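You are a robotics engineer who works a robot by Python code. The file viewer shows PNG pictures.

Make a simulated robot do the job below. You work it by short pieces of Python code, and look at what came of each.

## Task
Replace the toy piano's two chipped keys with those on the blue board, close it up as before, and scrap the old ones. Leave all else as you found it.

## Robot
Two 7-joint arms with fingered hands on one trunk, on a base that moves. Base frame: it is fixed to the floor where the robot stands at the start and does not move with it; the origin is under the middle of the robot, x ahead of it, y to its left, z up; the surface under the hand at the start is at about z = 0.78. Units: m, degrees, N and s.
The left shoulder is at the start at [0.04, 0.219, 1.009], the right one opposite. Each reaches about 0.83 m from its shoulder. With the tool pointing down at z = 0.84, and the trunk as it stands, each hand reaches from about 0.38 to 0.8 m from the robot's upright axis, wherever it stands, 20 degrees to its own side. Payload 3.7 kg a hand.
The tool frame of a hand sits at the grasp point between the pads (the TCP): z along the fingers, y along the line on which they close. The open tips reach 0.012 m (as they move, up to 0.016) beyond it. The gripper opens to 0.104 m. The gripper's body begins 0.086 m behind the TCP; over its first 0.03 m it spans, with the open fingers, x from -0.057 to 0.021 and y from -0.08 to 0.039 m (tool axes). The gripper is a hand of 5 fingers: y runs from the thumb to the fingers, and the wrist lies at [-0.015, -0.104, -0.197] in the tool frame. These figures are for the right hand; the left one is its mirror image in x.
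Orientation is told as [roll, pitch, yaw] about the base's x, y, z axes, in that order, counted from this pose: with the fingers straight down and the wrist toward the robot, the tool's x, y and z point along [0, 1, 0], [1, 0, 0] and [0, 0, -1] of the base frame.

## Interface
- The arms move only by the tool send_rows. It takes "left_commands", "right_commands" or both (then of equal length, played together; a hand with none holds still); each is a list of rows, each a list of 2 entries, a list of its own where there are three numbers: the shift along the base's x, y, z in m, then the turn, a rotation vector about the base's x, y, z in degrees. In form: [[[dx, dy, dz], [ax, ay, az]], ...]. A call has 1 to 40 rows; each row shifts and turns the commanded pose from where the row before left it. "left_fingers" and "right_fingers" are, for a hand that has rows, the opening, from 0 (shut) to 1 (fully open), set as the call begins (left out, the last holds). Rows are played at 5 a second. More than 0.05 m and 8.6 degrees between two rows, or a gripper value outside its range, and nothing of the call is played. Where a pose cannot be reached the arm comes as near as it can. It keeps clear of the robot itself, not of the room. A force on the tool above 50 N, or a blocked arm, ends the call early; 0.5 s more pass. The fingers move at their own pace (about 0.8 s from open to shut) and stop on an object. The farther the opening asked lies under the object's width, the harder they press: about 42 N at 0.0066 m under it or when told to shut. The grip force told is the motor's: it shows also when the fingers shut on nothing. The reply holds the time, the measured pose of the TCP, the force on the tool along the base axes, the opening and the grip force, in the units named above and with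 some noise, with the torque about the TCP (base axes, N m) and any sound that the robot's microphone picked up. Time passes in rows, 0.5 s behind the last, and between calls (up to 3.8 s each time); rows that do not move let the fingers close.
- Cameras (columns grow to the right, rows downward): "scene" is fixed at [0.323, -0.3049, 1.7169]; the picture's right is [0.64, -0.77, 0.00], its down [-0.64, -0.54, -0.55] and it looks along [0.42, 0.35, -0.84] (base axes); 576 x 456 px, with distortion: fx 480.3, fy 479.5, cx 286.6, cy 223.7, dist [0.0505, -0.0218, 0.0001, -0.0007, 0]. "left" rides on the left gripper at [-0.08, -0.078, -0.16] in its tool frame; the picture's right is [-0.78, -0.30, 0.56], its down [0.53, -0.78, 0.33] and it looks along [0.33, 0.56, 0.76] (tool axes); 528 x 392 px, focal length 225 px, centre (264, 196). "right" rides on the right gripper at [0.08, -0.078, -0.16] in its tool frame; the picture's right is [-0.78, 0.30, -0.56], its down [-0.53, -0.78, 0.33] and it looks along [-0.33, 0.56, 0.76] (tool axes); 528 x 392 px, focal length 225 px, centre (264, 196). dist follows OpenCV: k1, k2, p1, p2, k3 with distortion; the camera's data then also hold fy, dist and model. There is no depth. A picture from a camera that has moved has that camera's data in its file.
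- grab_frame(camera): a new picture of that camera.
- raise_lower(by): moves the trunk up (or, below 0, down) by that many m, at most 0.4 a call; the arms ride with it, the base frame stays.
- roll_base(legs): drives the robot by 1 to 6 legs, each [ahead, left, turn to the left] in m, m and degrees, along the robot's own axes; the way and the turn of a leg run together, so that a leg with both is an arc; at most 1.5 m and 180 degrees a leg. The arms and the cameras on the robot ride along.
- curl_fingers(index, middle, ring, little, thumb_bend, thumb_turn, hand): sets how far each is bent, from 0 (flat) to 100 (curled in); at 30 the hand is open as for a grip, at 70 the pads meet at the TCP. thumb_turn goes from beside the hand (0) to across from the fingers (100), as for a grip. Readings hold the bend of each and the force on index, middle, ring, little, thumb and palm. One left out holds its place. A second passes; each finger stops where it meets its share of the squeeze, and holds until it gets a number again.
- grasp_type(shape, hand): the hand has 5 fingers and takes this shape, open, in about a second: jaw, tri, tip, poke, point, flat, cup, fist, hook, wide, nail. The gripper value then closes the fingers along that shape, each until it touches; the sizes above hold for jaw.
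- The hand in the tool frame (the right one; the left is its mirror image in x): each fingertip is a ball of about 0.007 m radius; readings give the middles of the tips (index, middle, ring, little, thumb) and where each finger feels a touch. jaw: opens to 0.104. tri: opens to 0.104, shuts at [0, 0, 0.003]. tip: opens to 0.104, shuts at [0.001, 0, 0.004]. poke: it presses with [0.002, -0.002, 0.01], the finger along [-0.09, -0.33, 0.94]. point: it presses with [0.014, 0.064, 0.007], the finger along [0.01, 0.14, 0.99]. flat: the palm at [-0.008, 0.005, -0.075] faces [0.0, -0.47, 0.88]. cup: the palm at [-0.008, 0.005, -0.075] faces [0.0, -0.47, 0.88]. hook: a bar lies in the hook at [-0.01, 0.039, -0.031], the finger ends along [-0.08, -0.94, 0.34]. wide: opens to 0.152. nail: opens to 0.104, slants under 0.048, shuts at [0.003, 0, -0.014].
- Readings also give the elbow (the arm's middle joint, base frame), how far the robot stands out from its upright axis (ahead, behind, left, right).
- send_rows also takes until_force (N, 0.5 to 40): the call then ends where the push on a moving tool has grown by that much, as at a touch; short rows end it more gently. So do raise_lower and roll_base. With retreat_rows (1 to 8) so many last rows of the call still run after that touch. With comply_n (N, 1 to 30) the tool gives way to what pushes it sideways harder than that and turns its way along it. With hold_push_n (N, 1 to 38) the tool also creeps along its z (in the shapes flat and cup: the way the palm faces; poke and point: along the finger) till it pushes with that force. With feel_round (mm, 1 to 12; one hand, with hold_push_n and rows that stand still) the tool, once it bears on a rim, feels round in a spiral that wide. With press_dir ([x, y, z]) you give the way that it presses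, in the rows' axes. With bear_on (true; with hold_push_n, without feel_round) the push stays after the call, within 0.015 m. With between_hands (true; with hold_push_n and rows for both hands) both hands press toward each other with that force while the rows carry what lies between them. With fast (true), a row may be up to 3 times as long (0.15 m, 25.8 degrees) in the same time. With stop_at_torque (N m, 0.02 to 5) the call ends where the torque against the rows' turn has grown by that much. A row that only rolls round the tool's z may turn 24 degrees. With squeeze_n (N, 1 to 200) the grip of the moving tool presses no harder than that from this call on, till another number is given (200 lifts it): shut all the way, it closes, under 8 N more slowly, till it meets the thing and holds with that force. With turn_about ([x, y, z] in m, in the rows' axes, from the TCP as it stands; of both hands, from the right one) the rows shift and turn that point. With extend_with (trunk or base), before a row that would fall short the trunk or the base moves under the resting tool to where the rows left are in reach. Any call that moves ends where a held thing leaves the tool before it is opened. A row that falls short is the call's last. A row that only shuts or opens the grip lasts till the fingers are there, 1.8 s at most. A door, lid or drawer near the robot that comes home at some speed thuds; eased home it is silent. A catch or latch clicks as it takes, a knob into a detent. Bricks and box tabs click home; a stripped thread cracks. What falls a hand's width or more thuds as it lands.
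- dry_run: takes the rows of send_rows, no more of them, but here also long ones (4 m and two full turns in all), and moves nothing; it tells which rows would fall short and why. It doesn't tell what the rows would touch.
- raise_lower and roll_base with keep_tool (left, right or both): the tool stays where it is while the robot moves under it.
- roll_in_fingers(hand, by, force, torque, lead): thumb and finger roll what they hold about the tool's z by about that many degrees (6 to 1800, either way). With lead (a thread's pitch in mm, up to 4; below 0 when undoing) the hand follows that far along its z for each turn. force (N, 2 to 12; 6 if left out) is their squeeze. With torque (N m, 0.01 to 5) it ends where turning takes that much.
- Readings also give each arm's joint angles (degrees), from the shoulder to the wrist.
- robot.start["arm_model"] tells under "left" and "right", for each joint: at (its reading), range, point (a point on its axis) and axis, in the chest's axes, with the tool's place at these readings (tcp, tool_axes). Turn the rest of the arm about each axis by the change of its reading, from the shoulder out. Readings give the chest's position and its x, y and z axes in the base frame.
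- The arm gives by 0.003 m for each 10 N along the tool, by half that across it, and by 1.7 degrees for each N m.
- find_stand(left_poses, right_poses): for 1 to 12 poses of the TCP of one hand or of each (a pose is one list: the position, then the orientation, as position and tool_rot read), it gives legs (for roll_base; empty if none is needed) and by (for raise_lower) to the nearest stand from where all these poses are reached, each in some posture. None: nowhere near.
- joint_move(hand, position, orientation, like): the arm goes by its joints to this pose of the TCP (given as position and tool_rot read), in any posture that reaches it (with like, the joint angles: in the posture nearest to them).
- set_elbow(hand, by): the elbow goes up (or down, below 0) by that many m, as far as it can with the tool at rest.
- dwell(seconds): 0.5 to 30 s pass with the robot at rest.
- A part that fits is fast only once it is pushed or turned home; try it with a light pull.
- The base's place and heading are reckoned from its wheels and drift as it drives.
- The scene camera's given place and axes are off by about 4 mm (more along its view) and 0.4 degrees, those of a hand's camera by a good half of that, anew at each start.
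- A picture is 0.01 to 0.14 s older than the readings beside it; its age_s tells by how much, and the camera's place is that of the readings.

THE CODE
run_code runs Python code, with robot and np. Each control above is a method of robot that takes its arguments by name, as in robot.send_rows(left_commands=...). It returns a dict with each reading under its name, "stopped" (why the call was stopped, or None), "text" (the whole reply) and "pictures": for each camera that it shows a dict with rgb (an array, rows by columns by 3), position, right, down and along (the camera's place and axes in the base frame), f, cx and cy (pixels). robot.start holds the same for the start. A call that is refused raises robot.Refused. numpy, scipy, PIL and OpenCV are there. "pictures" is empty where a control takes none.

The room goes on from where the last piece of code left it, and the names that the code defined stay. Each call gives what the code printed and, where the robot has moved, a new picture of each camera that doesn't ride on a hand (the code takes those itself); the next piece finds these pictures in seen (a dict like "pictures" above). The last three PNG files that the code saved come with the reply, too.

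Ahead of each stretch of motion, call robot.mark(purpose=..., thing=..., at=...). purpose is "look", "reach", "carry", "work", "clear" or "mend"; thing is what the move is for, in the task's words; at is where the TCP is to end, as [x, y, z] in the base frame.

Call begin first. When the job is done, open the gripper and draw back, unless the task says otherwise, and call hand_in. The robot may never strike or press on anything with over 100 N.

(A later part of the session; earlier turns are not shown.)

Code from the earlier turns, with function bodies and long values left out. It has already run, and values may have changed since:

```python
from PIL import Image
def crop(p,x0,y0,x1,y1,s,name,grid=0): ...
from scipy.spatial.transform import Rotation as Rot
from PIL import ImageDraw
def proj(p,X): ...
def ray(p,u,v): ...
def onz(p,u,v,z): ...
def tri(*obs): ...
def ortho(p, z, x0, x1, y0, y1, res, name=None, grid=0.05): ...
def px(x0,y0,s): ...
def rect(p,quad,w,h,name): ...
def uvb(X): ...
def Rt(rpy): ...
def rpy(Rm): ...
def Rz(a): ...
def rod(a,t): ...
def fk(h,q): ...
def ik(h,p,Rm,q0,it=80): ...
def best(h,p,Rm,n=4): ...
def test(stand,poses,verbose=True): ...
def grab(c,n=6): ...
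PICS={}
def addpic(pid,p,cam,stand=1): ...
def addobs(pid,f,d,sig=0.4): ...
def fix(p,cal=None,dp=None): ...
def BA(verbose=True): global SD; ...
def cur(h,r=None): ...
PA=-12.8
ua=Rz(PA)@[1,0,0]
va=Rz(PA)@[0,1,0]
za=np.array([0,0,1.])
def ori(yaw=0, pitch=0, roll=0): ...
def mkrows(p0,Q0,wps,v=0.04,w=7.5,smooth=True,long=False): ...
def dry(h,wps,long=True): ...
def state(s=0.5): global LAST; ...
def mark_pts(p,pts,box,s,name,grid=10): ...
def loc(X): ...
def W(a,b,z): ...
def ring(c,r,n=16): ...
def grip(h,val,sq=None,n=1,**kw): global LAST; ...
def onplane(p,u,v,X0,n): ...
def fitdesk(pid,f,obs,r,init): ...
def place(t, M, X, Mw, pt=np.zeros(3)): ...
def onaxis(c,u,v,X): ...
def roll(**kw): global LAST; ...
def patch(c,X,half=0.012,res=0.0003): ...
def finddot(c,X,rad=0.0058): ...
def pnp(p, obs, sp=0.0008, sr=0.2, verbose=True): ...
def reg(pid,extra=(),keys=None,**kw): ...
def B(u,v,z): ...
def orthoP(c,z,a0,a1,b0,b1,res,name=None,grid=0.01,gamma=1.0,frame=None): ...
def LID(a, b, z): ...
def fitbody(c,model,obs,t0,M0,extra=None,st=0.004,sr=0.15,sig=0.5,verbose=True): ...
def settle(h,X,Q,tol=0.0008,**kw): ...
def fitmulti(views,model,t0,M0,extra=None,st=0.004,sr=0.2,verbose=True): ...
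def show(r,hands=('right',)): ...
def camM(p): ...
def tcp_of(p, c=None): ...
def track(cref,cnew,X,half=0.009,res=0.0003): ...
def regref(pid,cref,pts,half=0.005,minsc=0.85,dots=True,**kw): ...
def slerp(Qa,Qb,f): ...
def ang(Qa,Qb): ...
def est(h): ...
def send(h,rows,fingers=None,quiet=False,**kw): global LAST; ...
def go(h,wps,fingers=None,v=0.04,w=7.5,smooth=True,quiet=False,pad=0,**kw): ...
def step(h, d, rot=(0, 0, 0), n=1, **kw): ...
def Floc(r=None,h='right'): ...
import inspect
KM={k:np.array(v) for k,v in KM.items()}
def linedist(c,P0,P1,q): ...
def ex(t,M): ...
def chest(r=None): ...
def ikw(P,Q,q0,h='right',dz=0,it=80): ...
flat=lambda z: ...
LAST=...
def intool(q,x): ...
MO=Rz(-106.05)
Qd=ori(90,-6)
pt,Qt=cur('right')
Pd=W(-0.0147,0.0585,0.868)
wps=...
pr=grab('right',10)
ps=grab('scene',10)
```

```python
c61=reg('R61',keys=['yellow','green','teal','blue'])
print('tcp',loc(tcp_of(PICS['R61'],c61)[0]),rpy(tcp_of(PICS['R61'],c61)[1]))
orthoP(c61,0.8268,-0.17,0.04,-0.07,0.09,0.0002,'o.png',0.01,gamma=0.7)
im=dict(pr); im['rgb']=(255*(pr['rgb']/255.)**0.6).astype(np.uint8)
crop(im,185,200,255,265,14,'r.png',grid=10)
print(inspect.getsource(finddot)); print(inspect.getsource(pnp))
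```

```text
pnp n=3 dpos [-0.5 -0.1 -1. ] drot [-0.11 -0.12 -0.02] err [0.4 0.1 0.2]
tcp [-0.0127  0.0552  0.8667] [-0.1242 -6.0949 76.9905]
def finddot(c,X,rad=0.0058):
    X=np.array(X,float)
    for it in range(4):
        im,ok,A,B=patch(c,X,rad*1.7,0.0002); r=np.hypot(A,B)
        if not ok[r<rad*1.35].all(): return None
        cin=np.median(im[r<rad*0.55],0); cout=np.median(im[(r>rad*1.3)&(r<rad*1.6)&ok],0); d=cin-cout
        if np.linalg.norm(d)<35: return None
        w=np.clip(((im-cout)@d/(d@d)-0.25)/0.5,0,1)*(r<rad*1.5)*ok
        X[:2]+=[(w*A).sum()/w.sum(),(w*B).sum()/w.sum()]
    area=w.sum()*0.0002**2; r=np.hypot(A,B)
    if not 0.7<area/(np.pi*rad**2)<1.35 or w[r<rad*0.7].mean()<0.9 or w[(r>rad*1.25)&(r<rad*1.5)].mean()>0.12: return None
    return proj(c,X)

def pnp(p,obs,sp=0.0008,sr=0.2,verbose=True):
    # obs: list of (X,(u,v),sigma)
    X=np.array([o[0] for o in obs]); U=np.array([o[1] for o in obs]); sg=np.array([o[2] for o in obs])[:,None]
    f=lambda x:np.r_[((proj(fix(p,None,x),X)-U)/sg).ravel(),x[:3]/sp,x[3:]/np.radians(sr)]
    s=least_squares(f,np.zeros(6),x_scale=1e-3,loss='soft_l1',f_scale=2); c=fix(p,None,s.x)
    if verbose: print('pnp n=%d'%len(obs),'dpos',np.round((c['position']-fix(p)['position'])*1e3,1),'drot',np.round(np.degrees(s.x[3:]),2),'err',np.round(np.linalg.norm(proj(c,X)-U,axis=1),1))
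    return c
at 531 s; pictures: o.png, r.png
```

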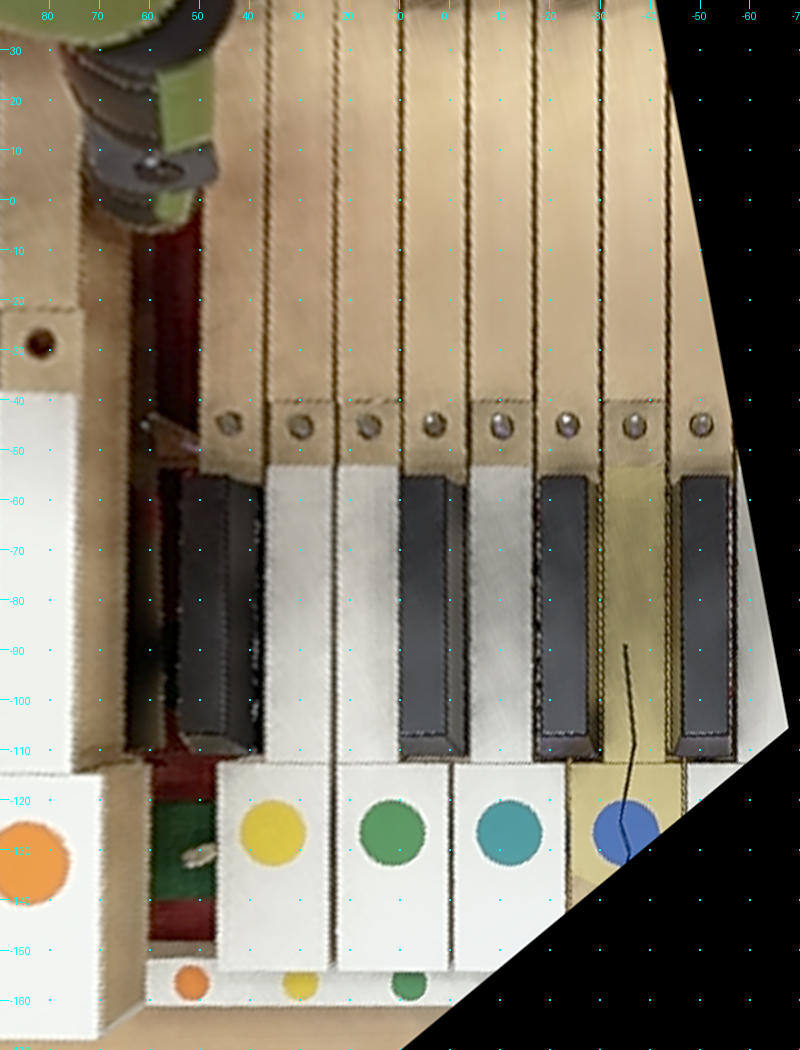

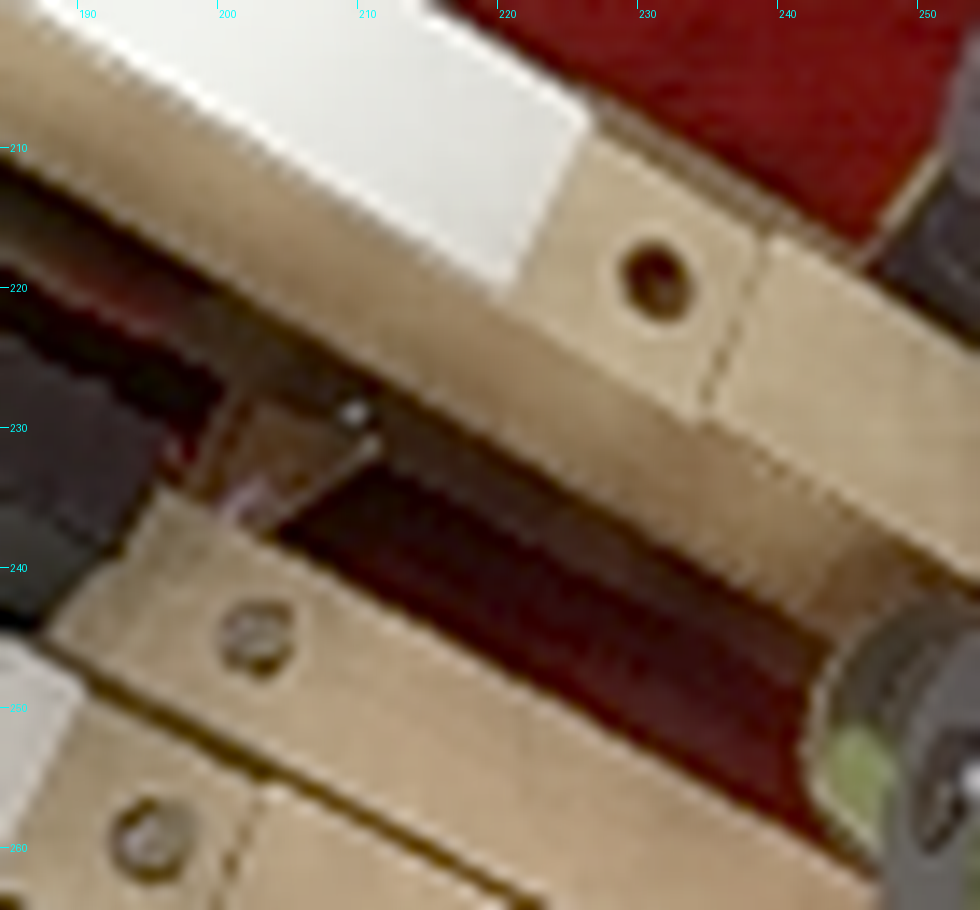

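```python
def findhole(c,X,rad=0.0022):
    X=np.array(X,float)
    for it in range(4):
        im,ok,A,B_=patch(c,X,rad*2.2,0.0001); r=np.hypot(A,B_); L=im.sum(-1)
        cin=np.percentile(L[r<rad*0.9],20); cout=np.median(L[(r>rad*1.6)&(r<rad*2.1)])
        w=np.clip(((L-cout)/(cin-cout)-0.25)/0.5,0,1)*(r<rad*1.7)
        X[:2]+=[(w*A).sum()/w.sum(),(w*B_).sum()/w.sum()]
    return proj(c,X),np.sqrt(w.sum()/np.pi)*0.0001
def keyfit(c,t0,M0,corners={},Mprior=None,model=None,verbose=True,sig=0.15,zp=None):
    model=model or KM
    o={'dot':finddot(c,t0+M0@model['dot']),'hole':findhole(c,t0)[0]}
    def ex(t,M):
        e=list(Rot.from_matrix(M@Mprior.T).as_rotvec(degrees=True)[:2]/0.5)
        if zp is not None: e.append((t[2]-zp)/0.0005)
        return np.array(e)
    t,M=fitmulti([(c,o,sig)]+([(c,corners,0.4)] if corners else []),model,t0,M0,extra=ex,st=0.004,sr=0.1,verbose=verbose)
    return t,M,o
# reference: on the board, gripped
g=px(60,90,4)
c59=fix(PICS['R59']); p59,Q59=tcp_of(PICS['R59'])
co59={'hfl':g(178,127),'hfr':g(77,206),'hrl':g(408,277),'hrr':g(339,365),'wl':g(668,469),'wr':g(646,519),'nl':g(395,296),'nr':g(356,342)}
t,M,o=keyfit(c59,np.array([0.6655,-0.199,0.8025]),MO,co59,MO); print(o)
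tk=Q59.T@(t-p59); Mk=Q59.T@M; print('in tool',tk)
p61,Q61=tcp_of(PICS['R61'],c61)
co61={'hfl':g(180,131),'hfr':g(80,211),'hrl':g(408,280),'hrr':g(340,366),'wl':g(668,471),'wr':g(646,521),'nl':g(395,299),'nr':g(356,344)}
t,M,o=keyfit(c61,p61+Q61@tk,Q61@Mk,co61,Q61@Mk); print(o)
print('in tool',Q61.T@(t-p61))
print('hole',loc(t),'dot',loc(t+M@KM['dot']),'rear',loc(t+M@[0.14,0,0]),'front',loc(t+M@[-0.11,0,0]))
```

```text
res/sig [ 1.1  1.6  0.3 -3.5  1.  -0.5 -1.3 -1.3  0.9  0.3 -2.1 -1.   0.2  2.9 -0.6  3.  -0.6 -0.4 -1.6  0.5 -0.3 -0.2 -0.   0.  -0.  -0.1  0.4 -0.1] 
 origin [-0.0558 -0.3112  0.8023] rot [ -0.03   0.22 -94.04] sd [0.4 0.2 0.4] [0.4 0.4 0.3]
{'dot': array([133.865 , 156.7811]), 'hole': array([231.5159, 219.5475])}
in tool [ 0.0303  0.0016 -0.0007]
res/sig [ 1.8  1.7  0.2 -2.8  0.5 -0.5 -2.  -1.9  1.   0.  -2.3 -0.2 -0.1  2.2 -0.8  2.3 -0.4 -0.7 -1.3  0.7  0.1  0.  -0.2 -0.  -0.   0.  -0.3 -0.3] 
 origin [-0.0428  0.057   0.867 ] rot [ 0.23  0.16 -1.14] sd [0.1 0.4 0.4] [0.5 0.4 0.3]
{'dot': array([133.9241, 157.4829]), 'hole': array([231.4351, 219.6339])}
in tool [ 0.0301  0.0017 -0.0001]
hole [-0.0428  0.057   0.867 ] dot [-0.1242  0.0586  0.8672] rear [0.0972 0.0542 0.8666] front [-0.1528  0.0592  0.8673]
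at 531 s; pictures: none, as the robot has not moved
```

```python
HOLES=[W(-0.045,b,0.8268) for b in (0.0296,0.016,0.0031,-0.0104,-0.0236)]+[W(-0.1125,b,0.8268) for b in (0.023,)]
KREF={'tk':Q61.T@(t-p61),'Mk':Q61.T@M,'o':o,'model':KM}
def meas(pid,cref=None,pts=None,dots=('yellow','green','teal'),n=8,pic=True):
    pr=grab('right',n); addpic(pid,pr,'right'); c0=fix(PICS[pid]); ex=[]
    for X in (pts if pts is not None else HOLES):
        q,sc=track(cref or c61,c0,X,0.005)
        if q is not None and sc>0.8: ex.append((X,q,0.3))
    c=reg(pid,ex,keys=list(dots)); p,Q=tcp_of(PICS[pid],c)
    t0=p+Q@KREF['tk']; M0=Q@KREF['Mk']; md=KREF['model']
    qd=finddot(c,t0+M0@md['dot']); qh=findhole(c,t0)[0]
    print(' image shift of dot',np.round(qd-KREF['o']['dot'],2),'hole',np.round(qh-KREF['o']['hole'],2))
    print(' tcp',loc(p).round(4),'reading',loc(cur('right')[0]).round(4),'hole',loc(t0).round(4),'front',loc(t0+M0@[-0.11,0,0]).round(4),'rear',loc(t0+M0@[0.14,0,0]).round(4),'rot',np.round(Rot.from_matrix(Rz(-PA)@M0).as_euler('xyz',degrees=True),2))
    if pic: crop(pr,50,100,310,300,4,'r.png')
    return c,t0,M0
def turnpt(t): 
    return [float(x) for x in t-cur('right')[0]]
step('right',(-0.0023,0.0012,-0.0125),(0,0,1.0),n=4,turn_about=turnpt(t),until_force=3)
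c,t,M=meas('R62')
```

```text
stopped: None t 531.7
  right pos [0.7842, 0.1516, 0.8565] loc [-0.0167  0.0582  0.8565] rot [0.1, -6.2, 77.9] F [1.2, -0.3, 0.2] gap 0.0102 grip 6.1 ff [2.4, 2.7, 0.0, 0.1, 5.1, 0.0]
   q [68.9, 53.9, -52.8, 94.0, 93.8, -69.7, -21.4] elbow(bench) [ 0.634 -0.03   0.944] chest z 1.0056
   touch [[0.0085, 0.0051, 0.0033], [-0.0101, 0.0049, 0.0033], None, None, [0.0, -0.0081, 0.0029]]
pnp n=8 dpos [-0.2  0.3 -0.9] drot [-0.01 -0.07 -0.08] err [0.7 0.1 0.2 0.2 0.1 0.1 0.1 0.4]
 image shift of dot [0.   0.01] hole [-0.03 -0.  ]
 tcp [-0.0154  0.0574  0.8553] reading [-0.0167  0.0582  0.8565] hole [-0.0455  0.0587  0.8557] front [-0.1555  0.059   0.8562] rear [0.0945 0.0583 0.8549] rot [ 0.19  0.3  -0.17]
at 532 s; pictures: scene, r.png
```

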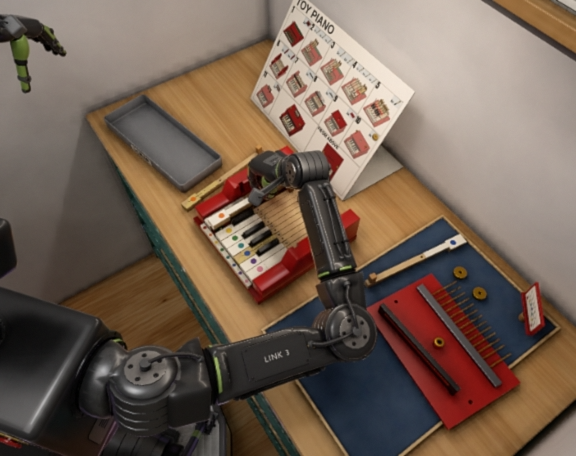

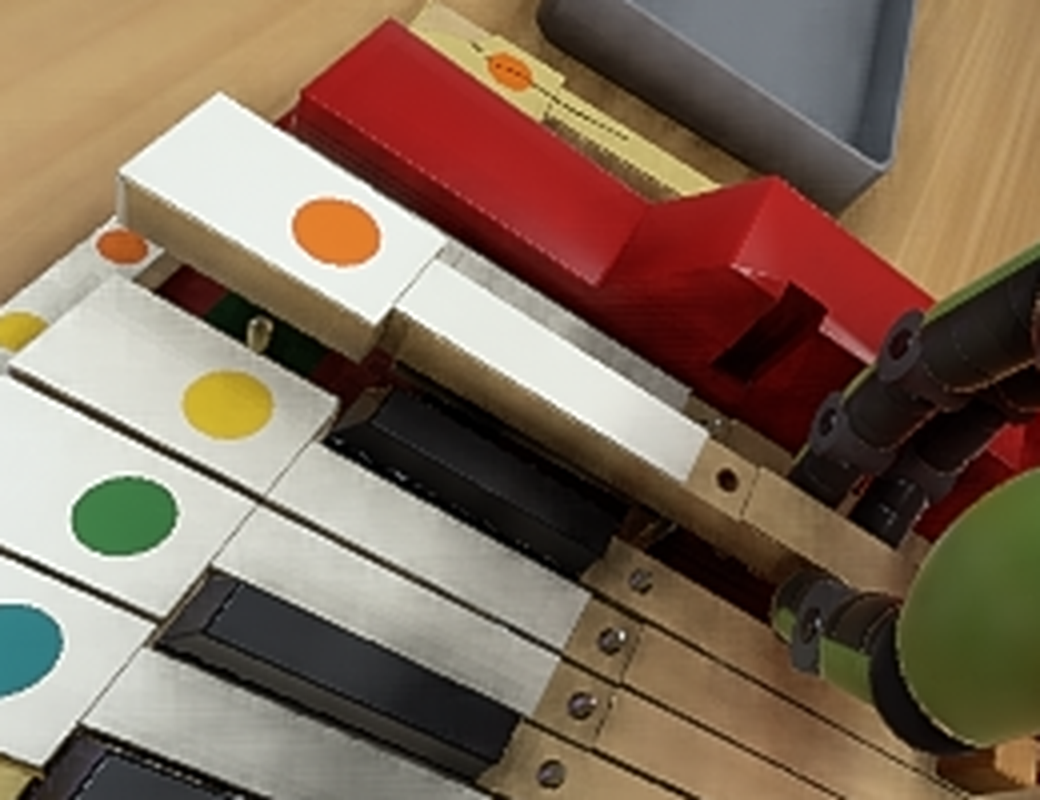

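```python
step('right',(0.0003,-0.0003,-0.0115),n=5,until_force=2.5)
c,t,M=meas('R63')
```

```text
stopped: stopped in row 5 (right hand): the force on the tool changed by as much as was asked; the commanded pose now lies on the row's line, as far along as the tool got t 533.5
  right pos [0.7836, 0.1515, 0.846] loc [-0.0173  0.058   0.846 ] rot [0.1, -6.3, 77.9] F [0.6, -1.1, 0.2] gap 0.0089 grip 6.0 ff [2.4, 3.6, 0.0, 0.0, 5.1, 0.1]
   q [67.4, 54.3, -52.9, 94.5, 93.5, -68.4, -21.9] elbow(bench) [ 0.628 -0.035  0.94 ] chest z 1.0056
   touch [[0.0089, 0.0059, 0.0031], [-0.0077, 0.0052, 0.0037], None, None, [0.0004, -0.0084, 0.0031]]
pnp n=9 dpos [-0.2 -0.3 -0.9] drot [-0.14 -0.07 -0.13] err [0.6 0.2 0.2 0.1 0.2 0.2 0.1 0.1 0.3]
Traceback (most recent call last):
  File "code101", line 2, in <module>
    c,t,M=meas('R63')
          ~~~~^^^^^^^
  File "code100", line 11, in meas
    print(' image shift of dot',np.round(qd-KREF['o']['dot'],2),'hole',np.round(qh-KREF['o']['hole'],2))
                                         ~~^~~~~~~~~~~~~~~~~
TypeError: unsupported operand type(s) for -: 'NoneType' and 'float'
at 533 s; pictures: scene
```

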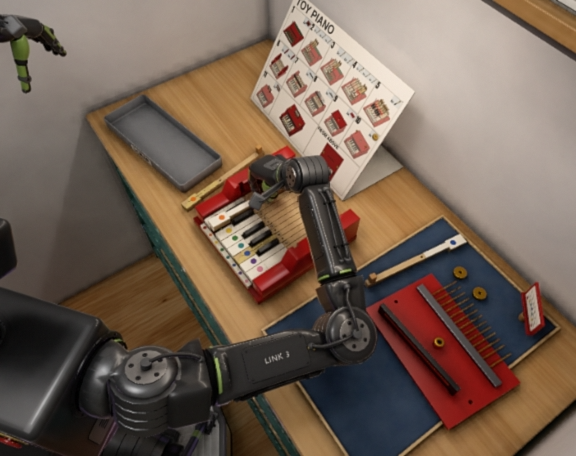

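```python
pr=PICS['R63']; crop(pr,50,80,330,300,3.7,'r.png')
ps=grab('scene',10); addpic('S63',ps,'scene'); crop(ps,190,150,310,260,8,'s.png')
print(LAST['right_fingertips'],LAST['right_torque'])
```

```text
[[0.0101, 0.0113, 0.0037], [-0.0079, 0.0105, 0.0053], [-0.0247, -0.0044, -0.0662], [-0.0372, -0.0051, -0.0708], [0.0003, -0.014, 0.0033]] [0.0, 0.03, -0.03]
at 533 s; pictures: r.png, s.png
```

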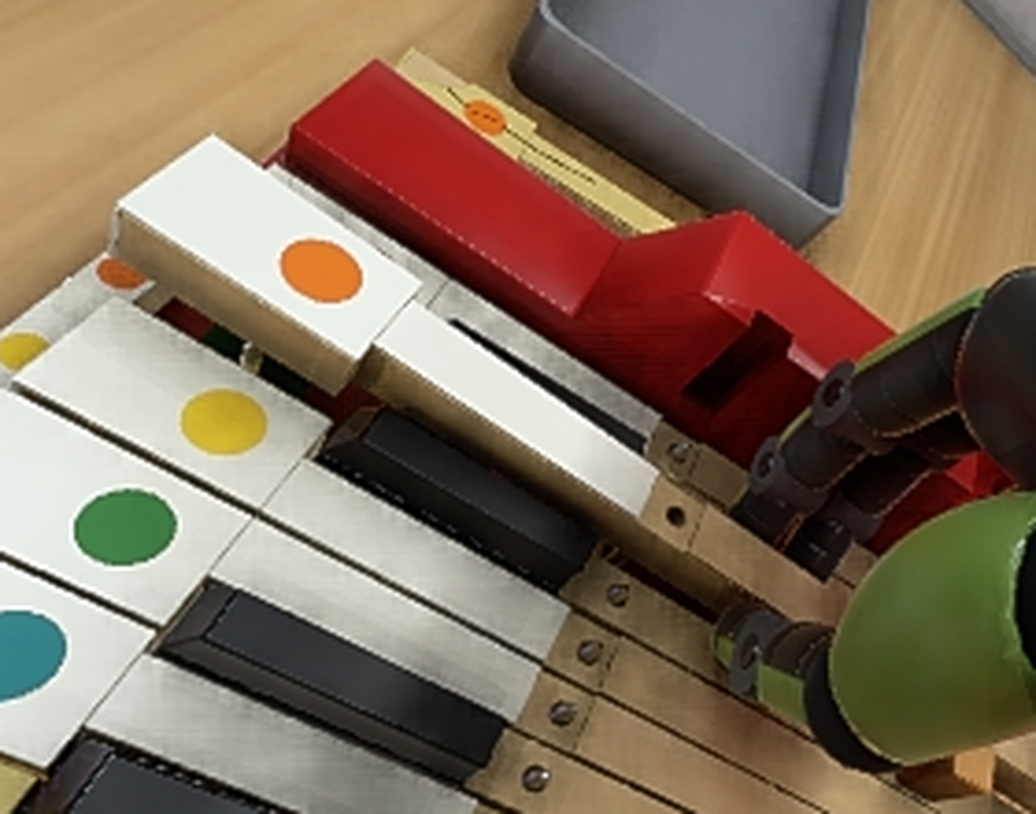

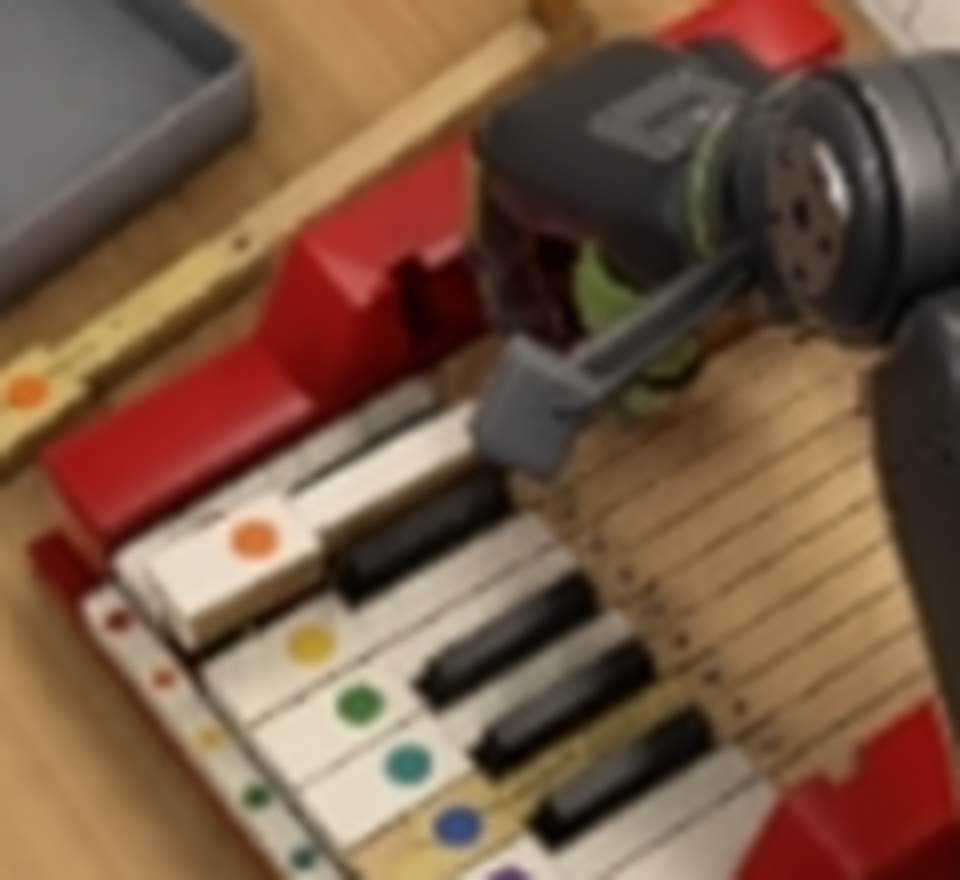

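```python
def camreg(pid,cref=None,pts=None,dots=('yellow','green','teal')):
    c0=fix(PICS[pid]); ex=[]
    for X in (pts if pts is not None else HOLES):
        q,sc=track(cref or c61,c0,X,0.005)
        if q is not None and sc>0.8: ex.append((X,q,0.3))
    return reg(pid,ex,keys=list(dots))
def keyfit2(c,t0,M0,obs,model=None,gp=None,sig=0.4):
    model=model or KM
    Mp=M0.copy(); g0=t0+M0@np.array([0.03,0,-0.003])
    ex=lambda t,M: np.r_[(t+M@np.array([0.03,0,-0.003])-g0)/np.array([0.001,0.001,0.0006]),(Rot.from_matrix(M@Mp.T).as_rotvec(degrees=True)@Mp[:,0])/1.0]
    t,M=fitmulti([(c,obs,sig)],model,t0,M0,extra=ex,st=0.004,sr=0.1)
    print(' hole',loc(t).round(4),'front',loc(t+M@[-0.11,0,0]).round(4),'rear',loc(t+M@[0.14,0,0]).round(4))
    return t,M
c=camreg('R63'); p,Q=tcp_of(PICS['R63'],c); print(loc(p))
g=px(50,80,3.7)
o63={'dot':g(321.5,270.5),'hole':g(677,516),'hfl':g(213,136),'hfr':g(118,205),'hrl':g(421,283),'hrr':g(360,361),'wl':g(660,469),'wr':g(640,516)}
t,M=keyfit2(c,p+Q@KREF['tk'],Q@KREF['Mk'],o63)
im=dict(pr); im['rgb']=(255*(pr['rgb']/255.)**0.6).astype(np.uint8)
crop(im,240,150,330,250,10,'r.png',grid=10)
# cheek's inner top edge in this picture
mark_pts(dict(c,rgb=im['rgb']),[W(a,0.095,0.8675) for a in np.arange(-0.05,0.06,0.01)],(220,130,330,250),9,'r2.png')
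```

```text
pnp n=9 dpos [-0.2 -0.3 -0.9] drot [-0.14 -0.07 -0.13] err [0.6 0.2 0.2 0.1 0.2 0.2 0.1 0.1 0.3]
[-0.016   0.0561  0.845 ]
res/sig [ 1.   1.7  0.5 -2.8  0.5 -0.3 -1.2 -0.1  2.7  0.  -1.8 -0.2 -0.2  1.1 -0.9  0.2  0.1  0.2  0.3 -0.1  0.4 -0.   0.1  0.7  0.1 -0.8] 
 origin [-0.046   0.0583  0.8464] rot [-0.69  2.42 -0.46] sd [0.2 0.3 0.4] [0.8 0.4 0.3]
 hole [-0.046   0.0583  0.8464] front [-0.1559  0.0592  0.8511] rear [0.0938 0.0572 0.8405]
at 533 s; pictures: r.png, r2.png
```

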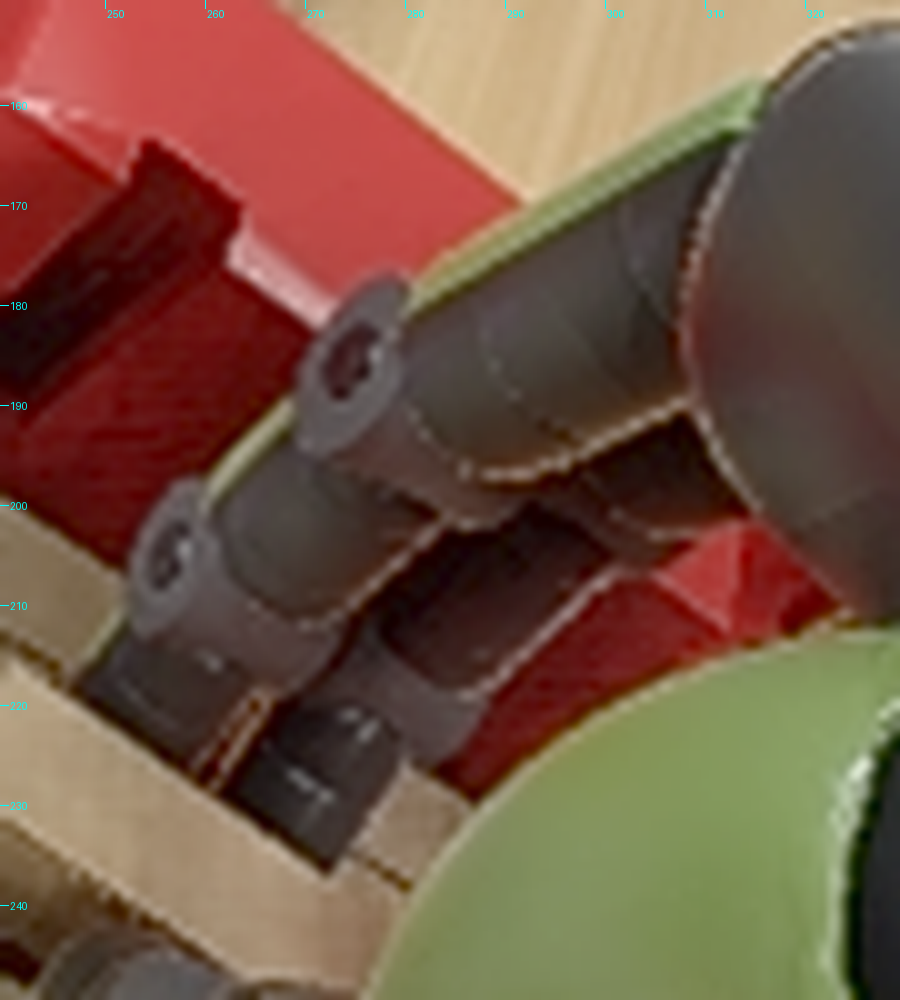

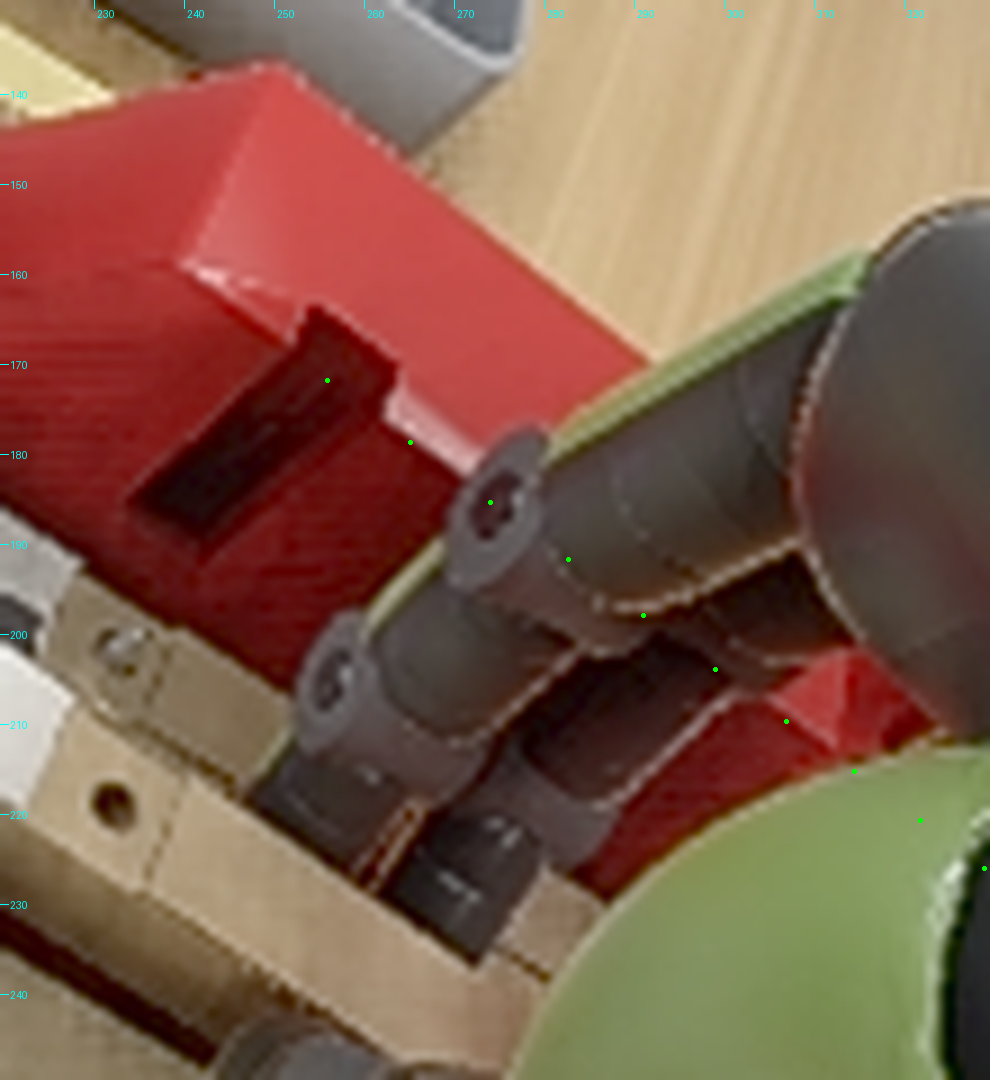

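```python
axp=t+M@np.array([0.03,0,-0.010])
step('right',(0.0007,0.0,0.0),(5,-2,0.3),n=4,turn_about=turnpt(axp),until_force=3)
print(Floc(),LAST['right_fingertips'])
pr=grab('right',8); addpic('R64',pr,'right'); c=camreg('R64'); p,Q=tcp_of(PICS['R64'],c); print(loc(p))
crop(pr,50,100,310,300,4,'r.png')
```

```text
stopped: None t 534.7
  right pos [0.7846, 0.1522, 0.8442] loc [-0.0165  0.0589  0.8442] rot [-2.0, -11.2, 78.6] F [0.4, 0.1, -0.4] gap 0.0089 grip 5.4 ff [2.5, 2.7, 0.0, 0.0, 5.4, 0.1]
   q [63.9, 56.7, -50.8, 96.9, 94.6, -62.8, -24.8] elbow(bench) [ 0.623 -0.05   0.936] chest z 1.0056
   touch [[0.0092, 0.0055, 0.0023], [-0.0088, 0.0043, 0.0035], None, None, [-0.0009, -0.0078, 0.003]]
[ 0.37  0.19 -0.4 ] [[0.0088, 0.01, 0.0042], [-0.0093, 0.0098, 0.0049], [-0.0247, -0.0044, -0.0662], [-0.0372, -0.0051, -0.0708], [0.0003, -0.014, 0.0033]]
pnp n=9 dpos [-1.1 -0.9 -0.5] drot [-0.19 -0.07 -0.06] err [0.7 0.1 0.1 0.6 0.3 0.2 0.  0.4 0.3]
[-0.0148  0.0568  0.845 ]
at 535 s; pictures: scene, r.png
```

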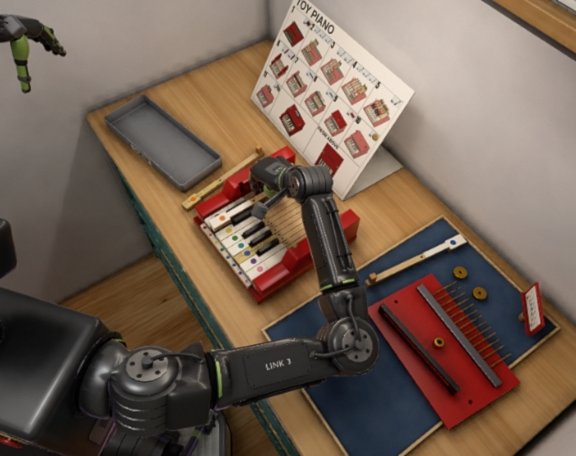

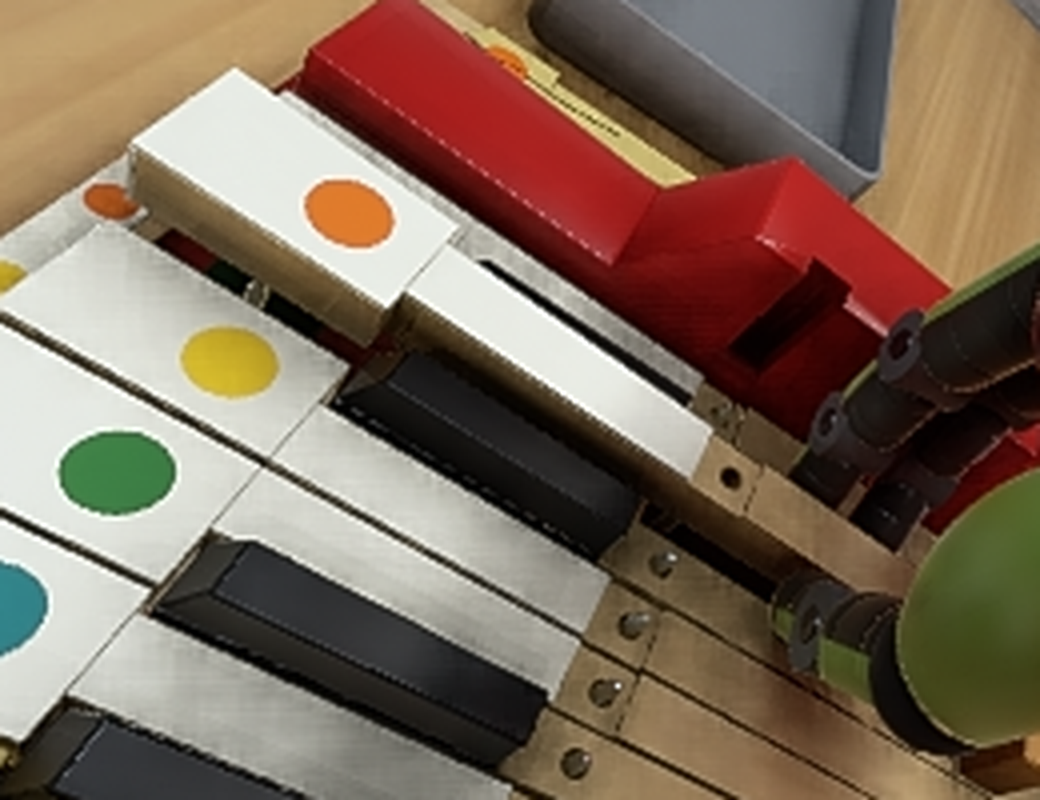

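```python
g=px(50,100,4)
o64={'dot':g(349,213),'hole':g(730,477),'hfl':g(236,69),'hfr':g(131,145),'hrl':g(459,230),'hrr':g(390,309),'wl':g(713,429),'wr':g(691,479)}
t,M=keyfit2(c,p+Q@KREF['tk'],Q@KREF['Mk'],o64)
KREF.update(tk=Q.T@(t-p),Mk=Q.T@M,o={'dot':finddot(c,t+M@KM['dot']),'hole':findhole(c,t)[0]})
for f in LAST['right_fingertips']: print(loc(p+Q@np.array(f)).round(4))
```

```text
res/sig [ 1.2  2.2  1.1 -1.4 -0.1  0.4 -0.3 -1.1  1.1 -1.5 -2.   0.8 -0.2  0.7 -1.1  0.1  0.1  0.2  0.2 -0.   0.3 -0.1  0.1  0.3 -0.1 -0.6] 
 origin [-0.0448  0.0587  0.8453] rot [ 4.47  0.08 -0.56] sd [0.2 0.3 0.4] [0.8 0.4 0.3]
 hole [-0.0448  0.0587  0.8453] front [-0.1548  0.0597  0.8455] rear [0.0952 0.0573 0.8451]
[-0.0237  0.0673  0.8425]
[-0.0056  0.0675  0.8424]
[0.008  0.0404 0.91  ]
[0.0204 0.0391 0.9148]
[-0.0147  0.0437  0.8391]
at 535 s; pictures: none, as the robot has not moved
```

```python
axp=t+M@np.array([0.03,0,-0.0135])
def R_(d,r,n): 
    D=d[0]*ua+d[1]*va+d[2]*za; rr=r[0]*ua+r[1]*va+r[2]*za
    return [[[float(x) for x in D/n],[float(x) for x in rr/n]]]*n
rows=R_((-0.0002,-0.0011,0),(0,0,0.5),2)+R_((0,0,-0.0042),(0,-2.8,0),5)
send('right',rows,turn_about=turnpt(axp),until_force=3)
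print(Floc(),LAST['right_fingertips'])
try: c,t,M=meas('R65')
except Exception as e: print(e); crop(PICS['R65'],50,100,310,300,4,'r.png')
```

```text
stopped: None t 536.4
  right pos [0.7845, 0.15, 0.8422] loc [-0.0161  0.0567  0.8422] rot [-4.8, -11.1, 79.4] F [0.7, 0.0, 0.1] gap 0.009 grip 5.8 ff [2.9, 2.8, 0.0, 0.1, 5.7, 0.0]
   q [63.1, 57.6, -50.9, 99.1, 92.5, -61.3, -25.0] elbow(bench) [ 0.623 -0.054  0.934] chest z 1.0056
   touch [[0.0093, 0.0054, 0.0029], [-0.0087, 0.0049, 0.0041], None, None, [0.0008, -0.0083, 0.0032]]
[0.68 0.16 0.1 ] [[0.0091, 0.0113, 0.0033], [-0.0093, 0.0098, 0.0049], [-0.0247, -0.0044, -0.0662], [-0.0372, -0.0051, -0.0708], [0.0003, -0.014, 0.0033]]
pnp n=9 dpos [-0.1  0.6 -0.2] drot [ 0.01  0.12 -0.13] err [0.6 0.1 0.4 0.6 0.4 0.5 0.2 0.2 0.2]
unsupported operand type(s) for -: 'NoneType' and 'NoneType'
at 536 s; pictures: scene, r.png
```

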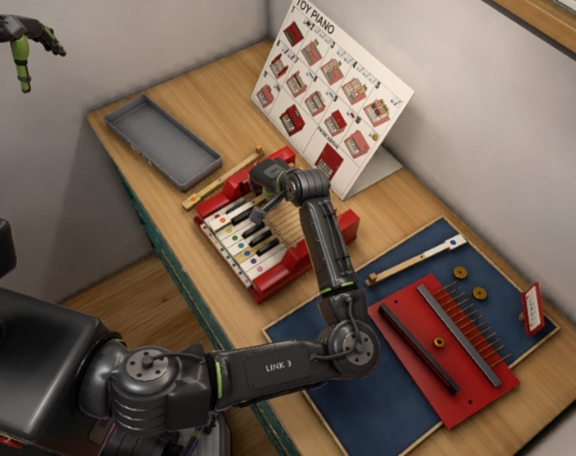

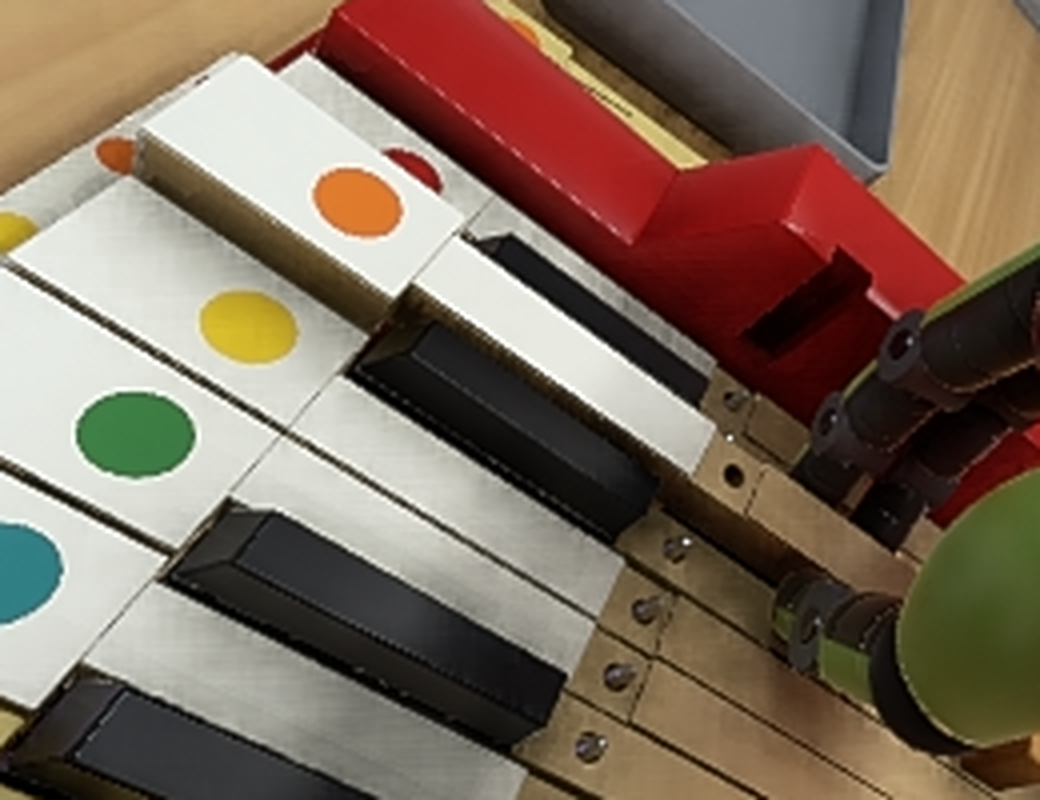

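```python
c=camreg('R65'); p,Q=tcp_of(PICS['R65'],c); print(loc(p))
o65={'dot':g(358,202.5),'hole':g(734,475),'hfl':g(244,55),'hfr':g(141,129),'hrl':g(466,220),'hrr':g(398,297),'wl':g(716,426),'wr':g(693,476)}
t,M=keyfit2(c,p+Q@KREF['tk'],Q@KREF['Mk'],o65)
for nm,x in (('hole',0),('front',-0.11),('grip',0.03),('rear',0.14)): print(nm,'bottom',loc(t+M@[x,0,-0.0135]).round(4))
for f in LAST['right_fingertips']: print(loc(p+Q@np.array(f)).round(4))
pr=PICS['R65']; im=dict(pr); im['rgb']=(255*(pr['rgb']/255.)**0.55).astype(np.uint8)
crop(im,185,185,265,265,12,'r.png',grid=10)
```

```text
pnp n=9 dpos [-0.1  0.6 -0.2] drot [ 0.01  0.12 -0.13] err [0.6 0.1 0.4 0.6 0.4 0.5 0.2 0.2 0.2]
[-0.0155  0.0553  0.8419]
res/sig [ 0.7  1.8  0.3 -2.   0.9  0.3 -0.9 -1.7  1.3 -0.5 -2.5  1.9 -0.   0.6 -0.3 -0.4  0.   0.1  0.2 -0.   0.2 -0.1  0.1  0.3 -0.1 -0.6] 
 origin [-0.0454  0.0575  0.8412] rot [ 3.99 -1.6  -0.56] sd [0.2 0.3 0.4] [0.8 0.4 0.3]
 hole [-0.0454  0.0575  0.8412] front [-0.1554  0.0586  0.8382] rear [0.0945 0.0561 0.8451]
hole bottom [-0.0451  0.0584  0.8278]
front bottom [-0.155   0.0595  0.8247]
grip bottom [-0.0151  0.0581  0.8286]
rear bottom [0.0949 0.0571 0.8317]
[-0.0248  0.0668  0.84  ]
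[-0.0063  0.0661  0.8397]
[0.004  0.039  0.9079]
[0.0162 0.0377 0.9134]
[-0.015   0.0422  0.836 ]
at 536 s; pictures: r.png
```

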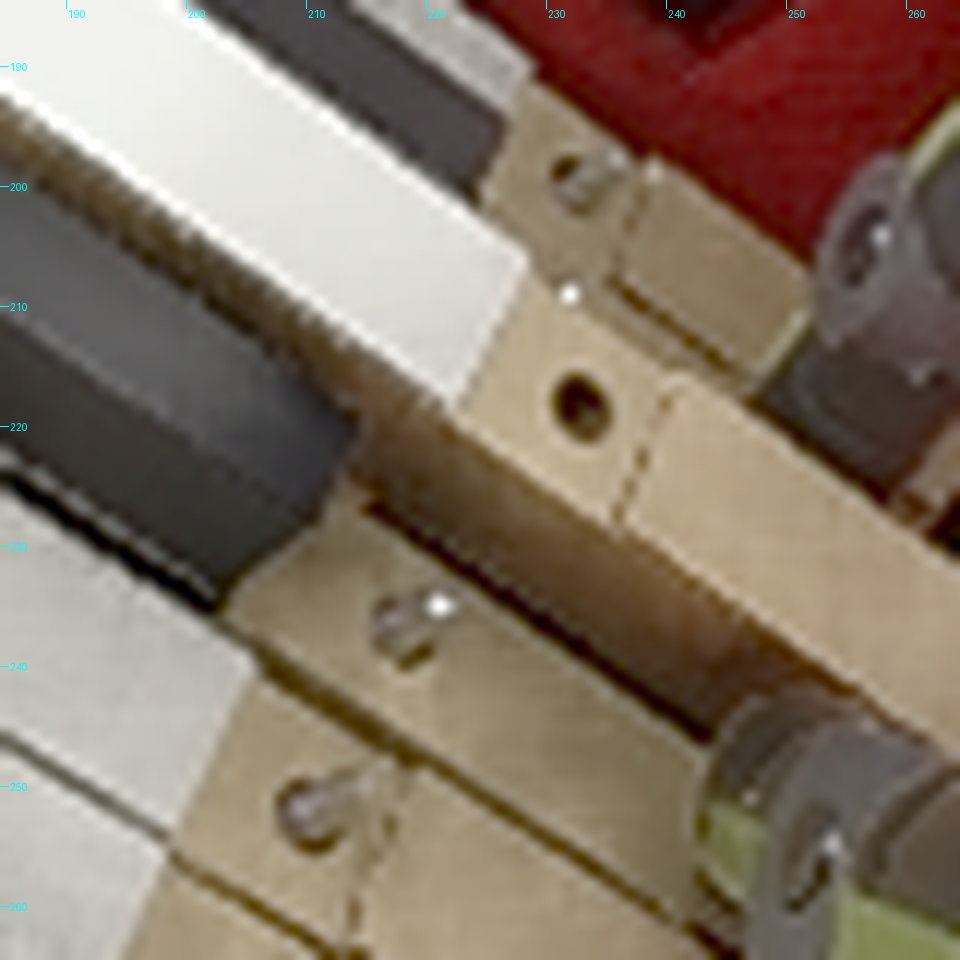

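```python
axp=t+M@np.array([0.03,0,-0.0135])
send('right',R_((0,0,-0.002),(0,-0.6,0.2),2),turn_about=turnpt(axp),until_force=3)
robot.mark(purpose='clear',thing='new orange key',at=list(W(-0.015,0.045,0.90)))
grip('right',0.19,n=2)
pr=grab('right',8); addpic('R66',pr,'right'); crop(pr,50,100,310,300,4,'r.png')
```

```text
stopped: stopped in row 2 (right hand): the force on the tool changed by as much as was asked; the commanded pose now lies on the row's line, as far along as the tool got t 537.6
  right pos [0.7847, 0.1502, 0.8422] loc [-0.0159  0.0569  0.8422] rot [-5.5, -11.0, 80.1] F [-0.2, 0.3, 1.7] gap 0.0089 grip 5.8 ff [2.6, 3.0, 0.0, 0.0, 7.0, 0.0]
   q [63.1, 57.5, -50.9, 99.1, 92.4, -61.3, -25.7] elbow(bench) [ 0.623 -0.054  0.934] chest z 1.0056
   touch [[0.0091, 0.0062, 0.0035], [-0.0086, 0.0052, 0.0034], None, None, [0.0007, -0.0094, 0.0045]]
stopped: None t 539.1
  right pos [0.7839, 0.1499, 0.8417] loc [-0.0167  0.0565  0.8417] rot [-5.5, -11.1, 80.1] F [-0.37, -0.5, 1.73] gap 0.0184 grip 0.1 ff [0.1, 3.2, 0.0, 0.1, 2.3, 0.0]
   q [63.1, 57.6, -50.8, 99.1, 92.5, -61.2, -25.7] elbow(bench) [ 0.623 -0.054  0.934] chest z 1.0041
   touch [None, [-0.0094, 0.043, -0.0161], None, None, [0.0033, -0.0218, 0.0122]]
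   tips [[0.0091, 0.0166, 0.0036], [-0.0096, 0.0147, 0.0034], [-0.0247, -0.0044, -0.0662], [-0.0372, -0.0051, -0.0708], [0.0004, -0.0179, 0.0028]]
at 539 s; pictures: scene, r.png
```

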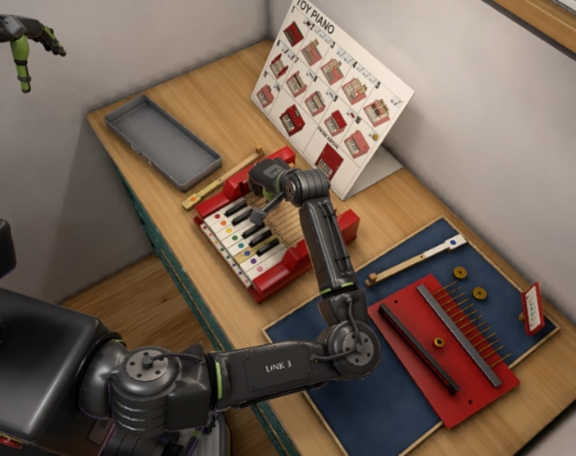

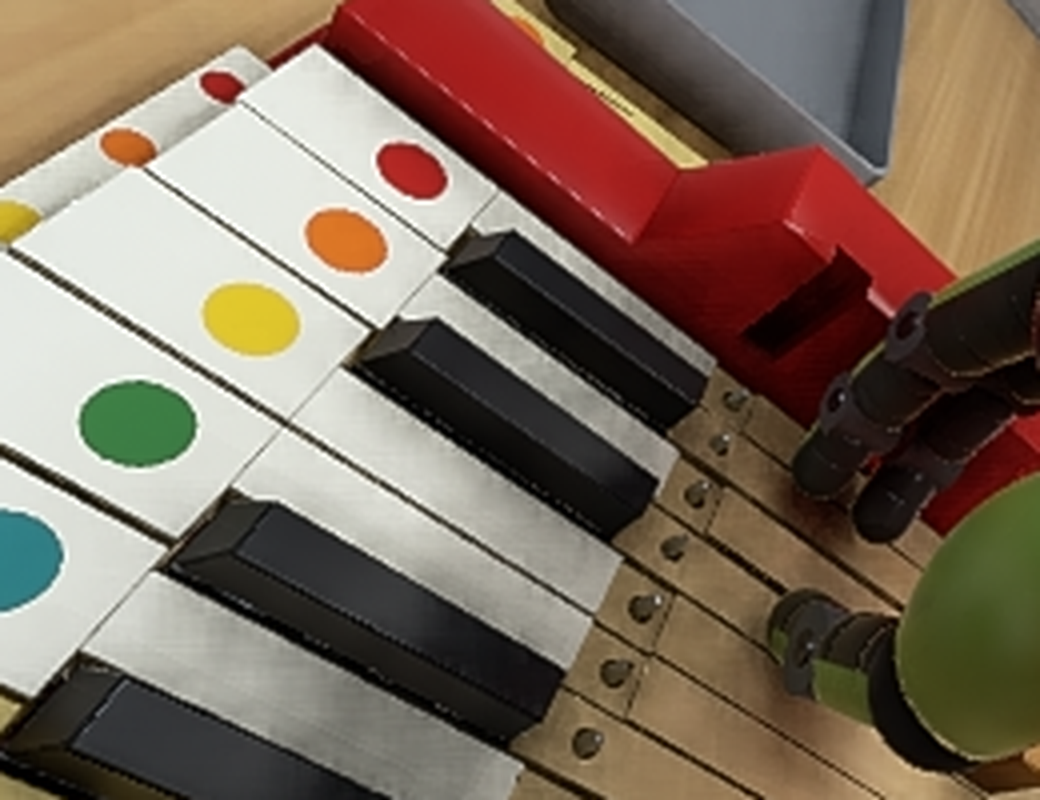

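```python
ims=[]
for pid in ['R45','R46','R47','R49','R50','R51','R52','R53']:
    p_=PICS[pid]; P,Q_=tcp_of(p_)
    print(pid,loc(P).round(4),rpy(Q_).round(1))
    im=Image.fromarray((255*(p_['rgb']/255.)**0.6).astype(np.uint8)).crop((225,195,305,285)).resize((320,360),Image.LANCZOS)
    ImageDraw.Draw(im).text((4,4),pid,fill=(0,255,255)); ims.append(im)
S=Image.new('RGB',(1280,720))
for i,im in enumerate(ims): S.paste(im,((i%4)*320,(i//4)*360))
S.save('m.png')
```

```text
R45 [0.082  0.0576 0.862 ] [ -0.2   4.6 -12.3]
R46 [0.0819 0.0582 0.8564] [  0.1   5.  -13.2]
R47 [0.0844 0.0576 0.8569] [  0.    5.1 -13. ]
R49 [0.0837 0.0573 0.8434] [  0.    4.4 -13.3]
R50 [0.0818 0.0574 0.8457] [  0.1   5.3 -12.7]
R51 [0.0811 0.0578 0.855 ] [  0.    5.2 -12.7]
R52 [0.0805 0.0583 0.8595] [  0.2   7.  -12.7]
R53 [0.0786 0.0591 0.858 ] [  0.3   6.9 -12.7]
at 539 s; pictures: m.png
```

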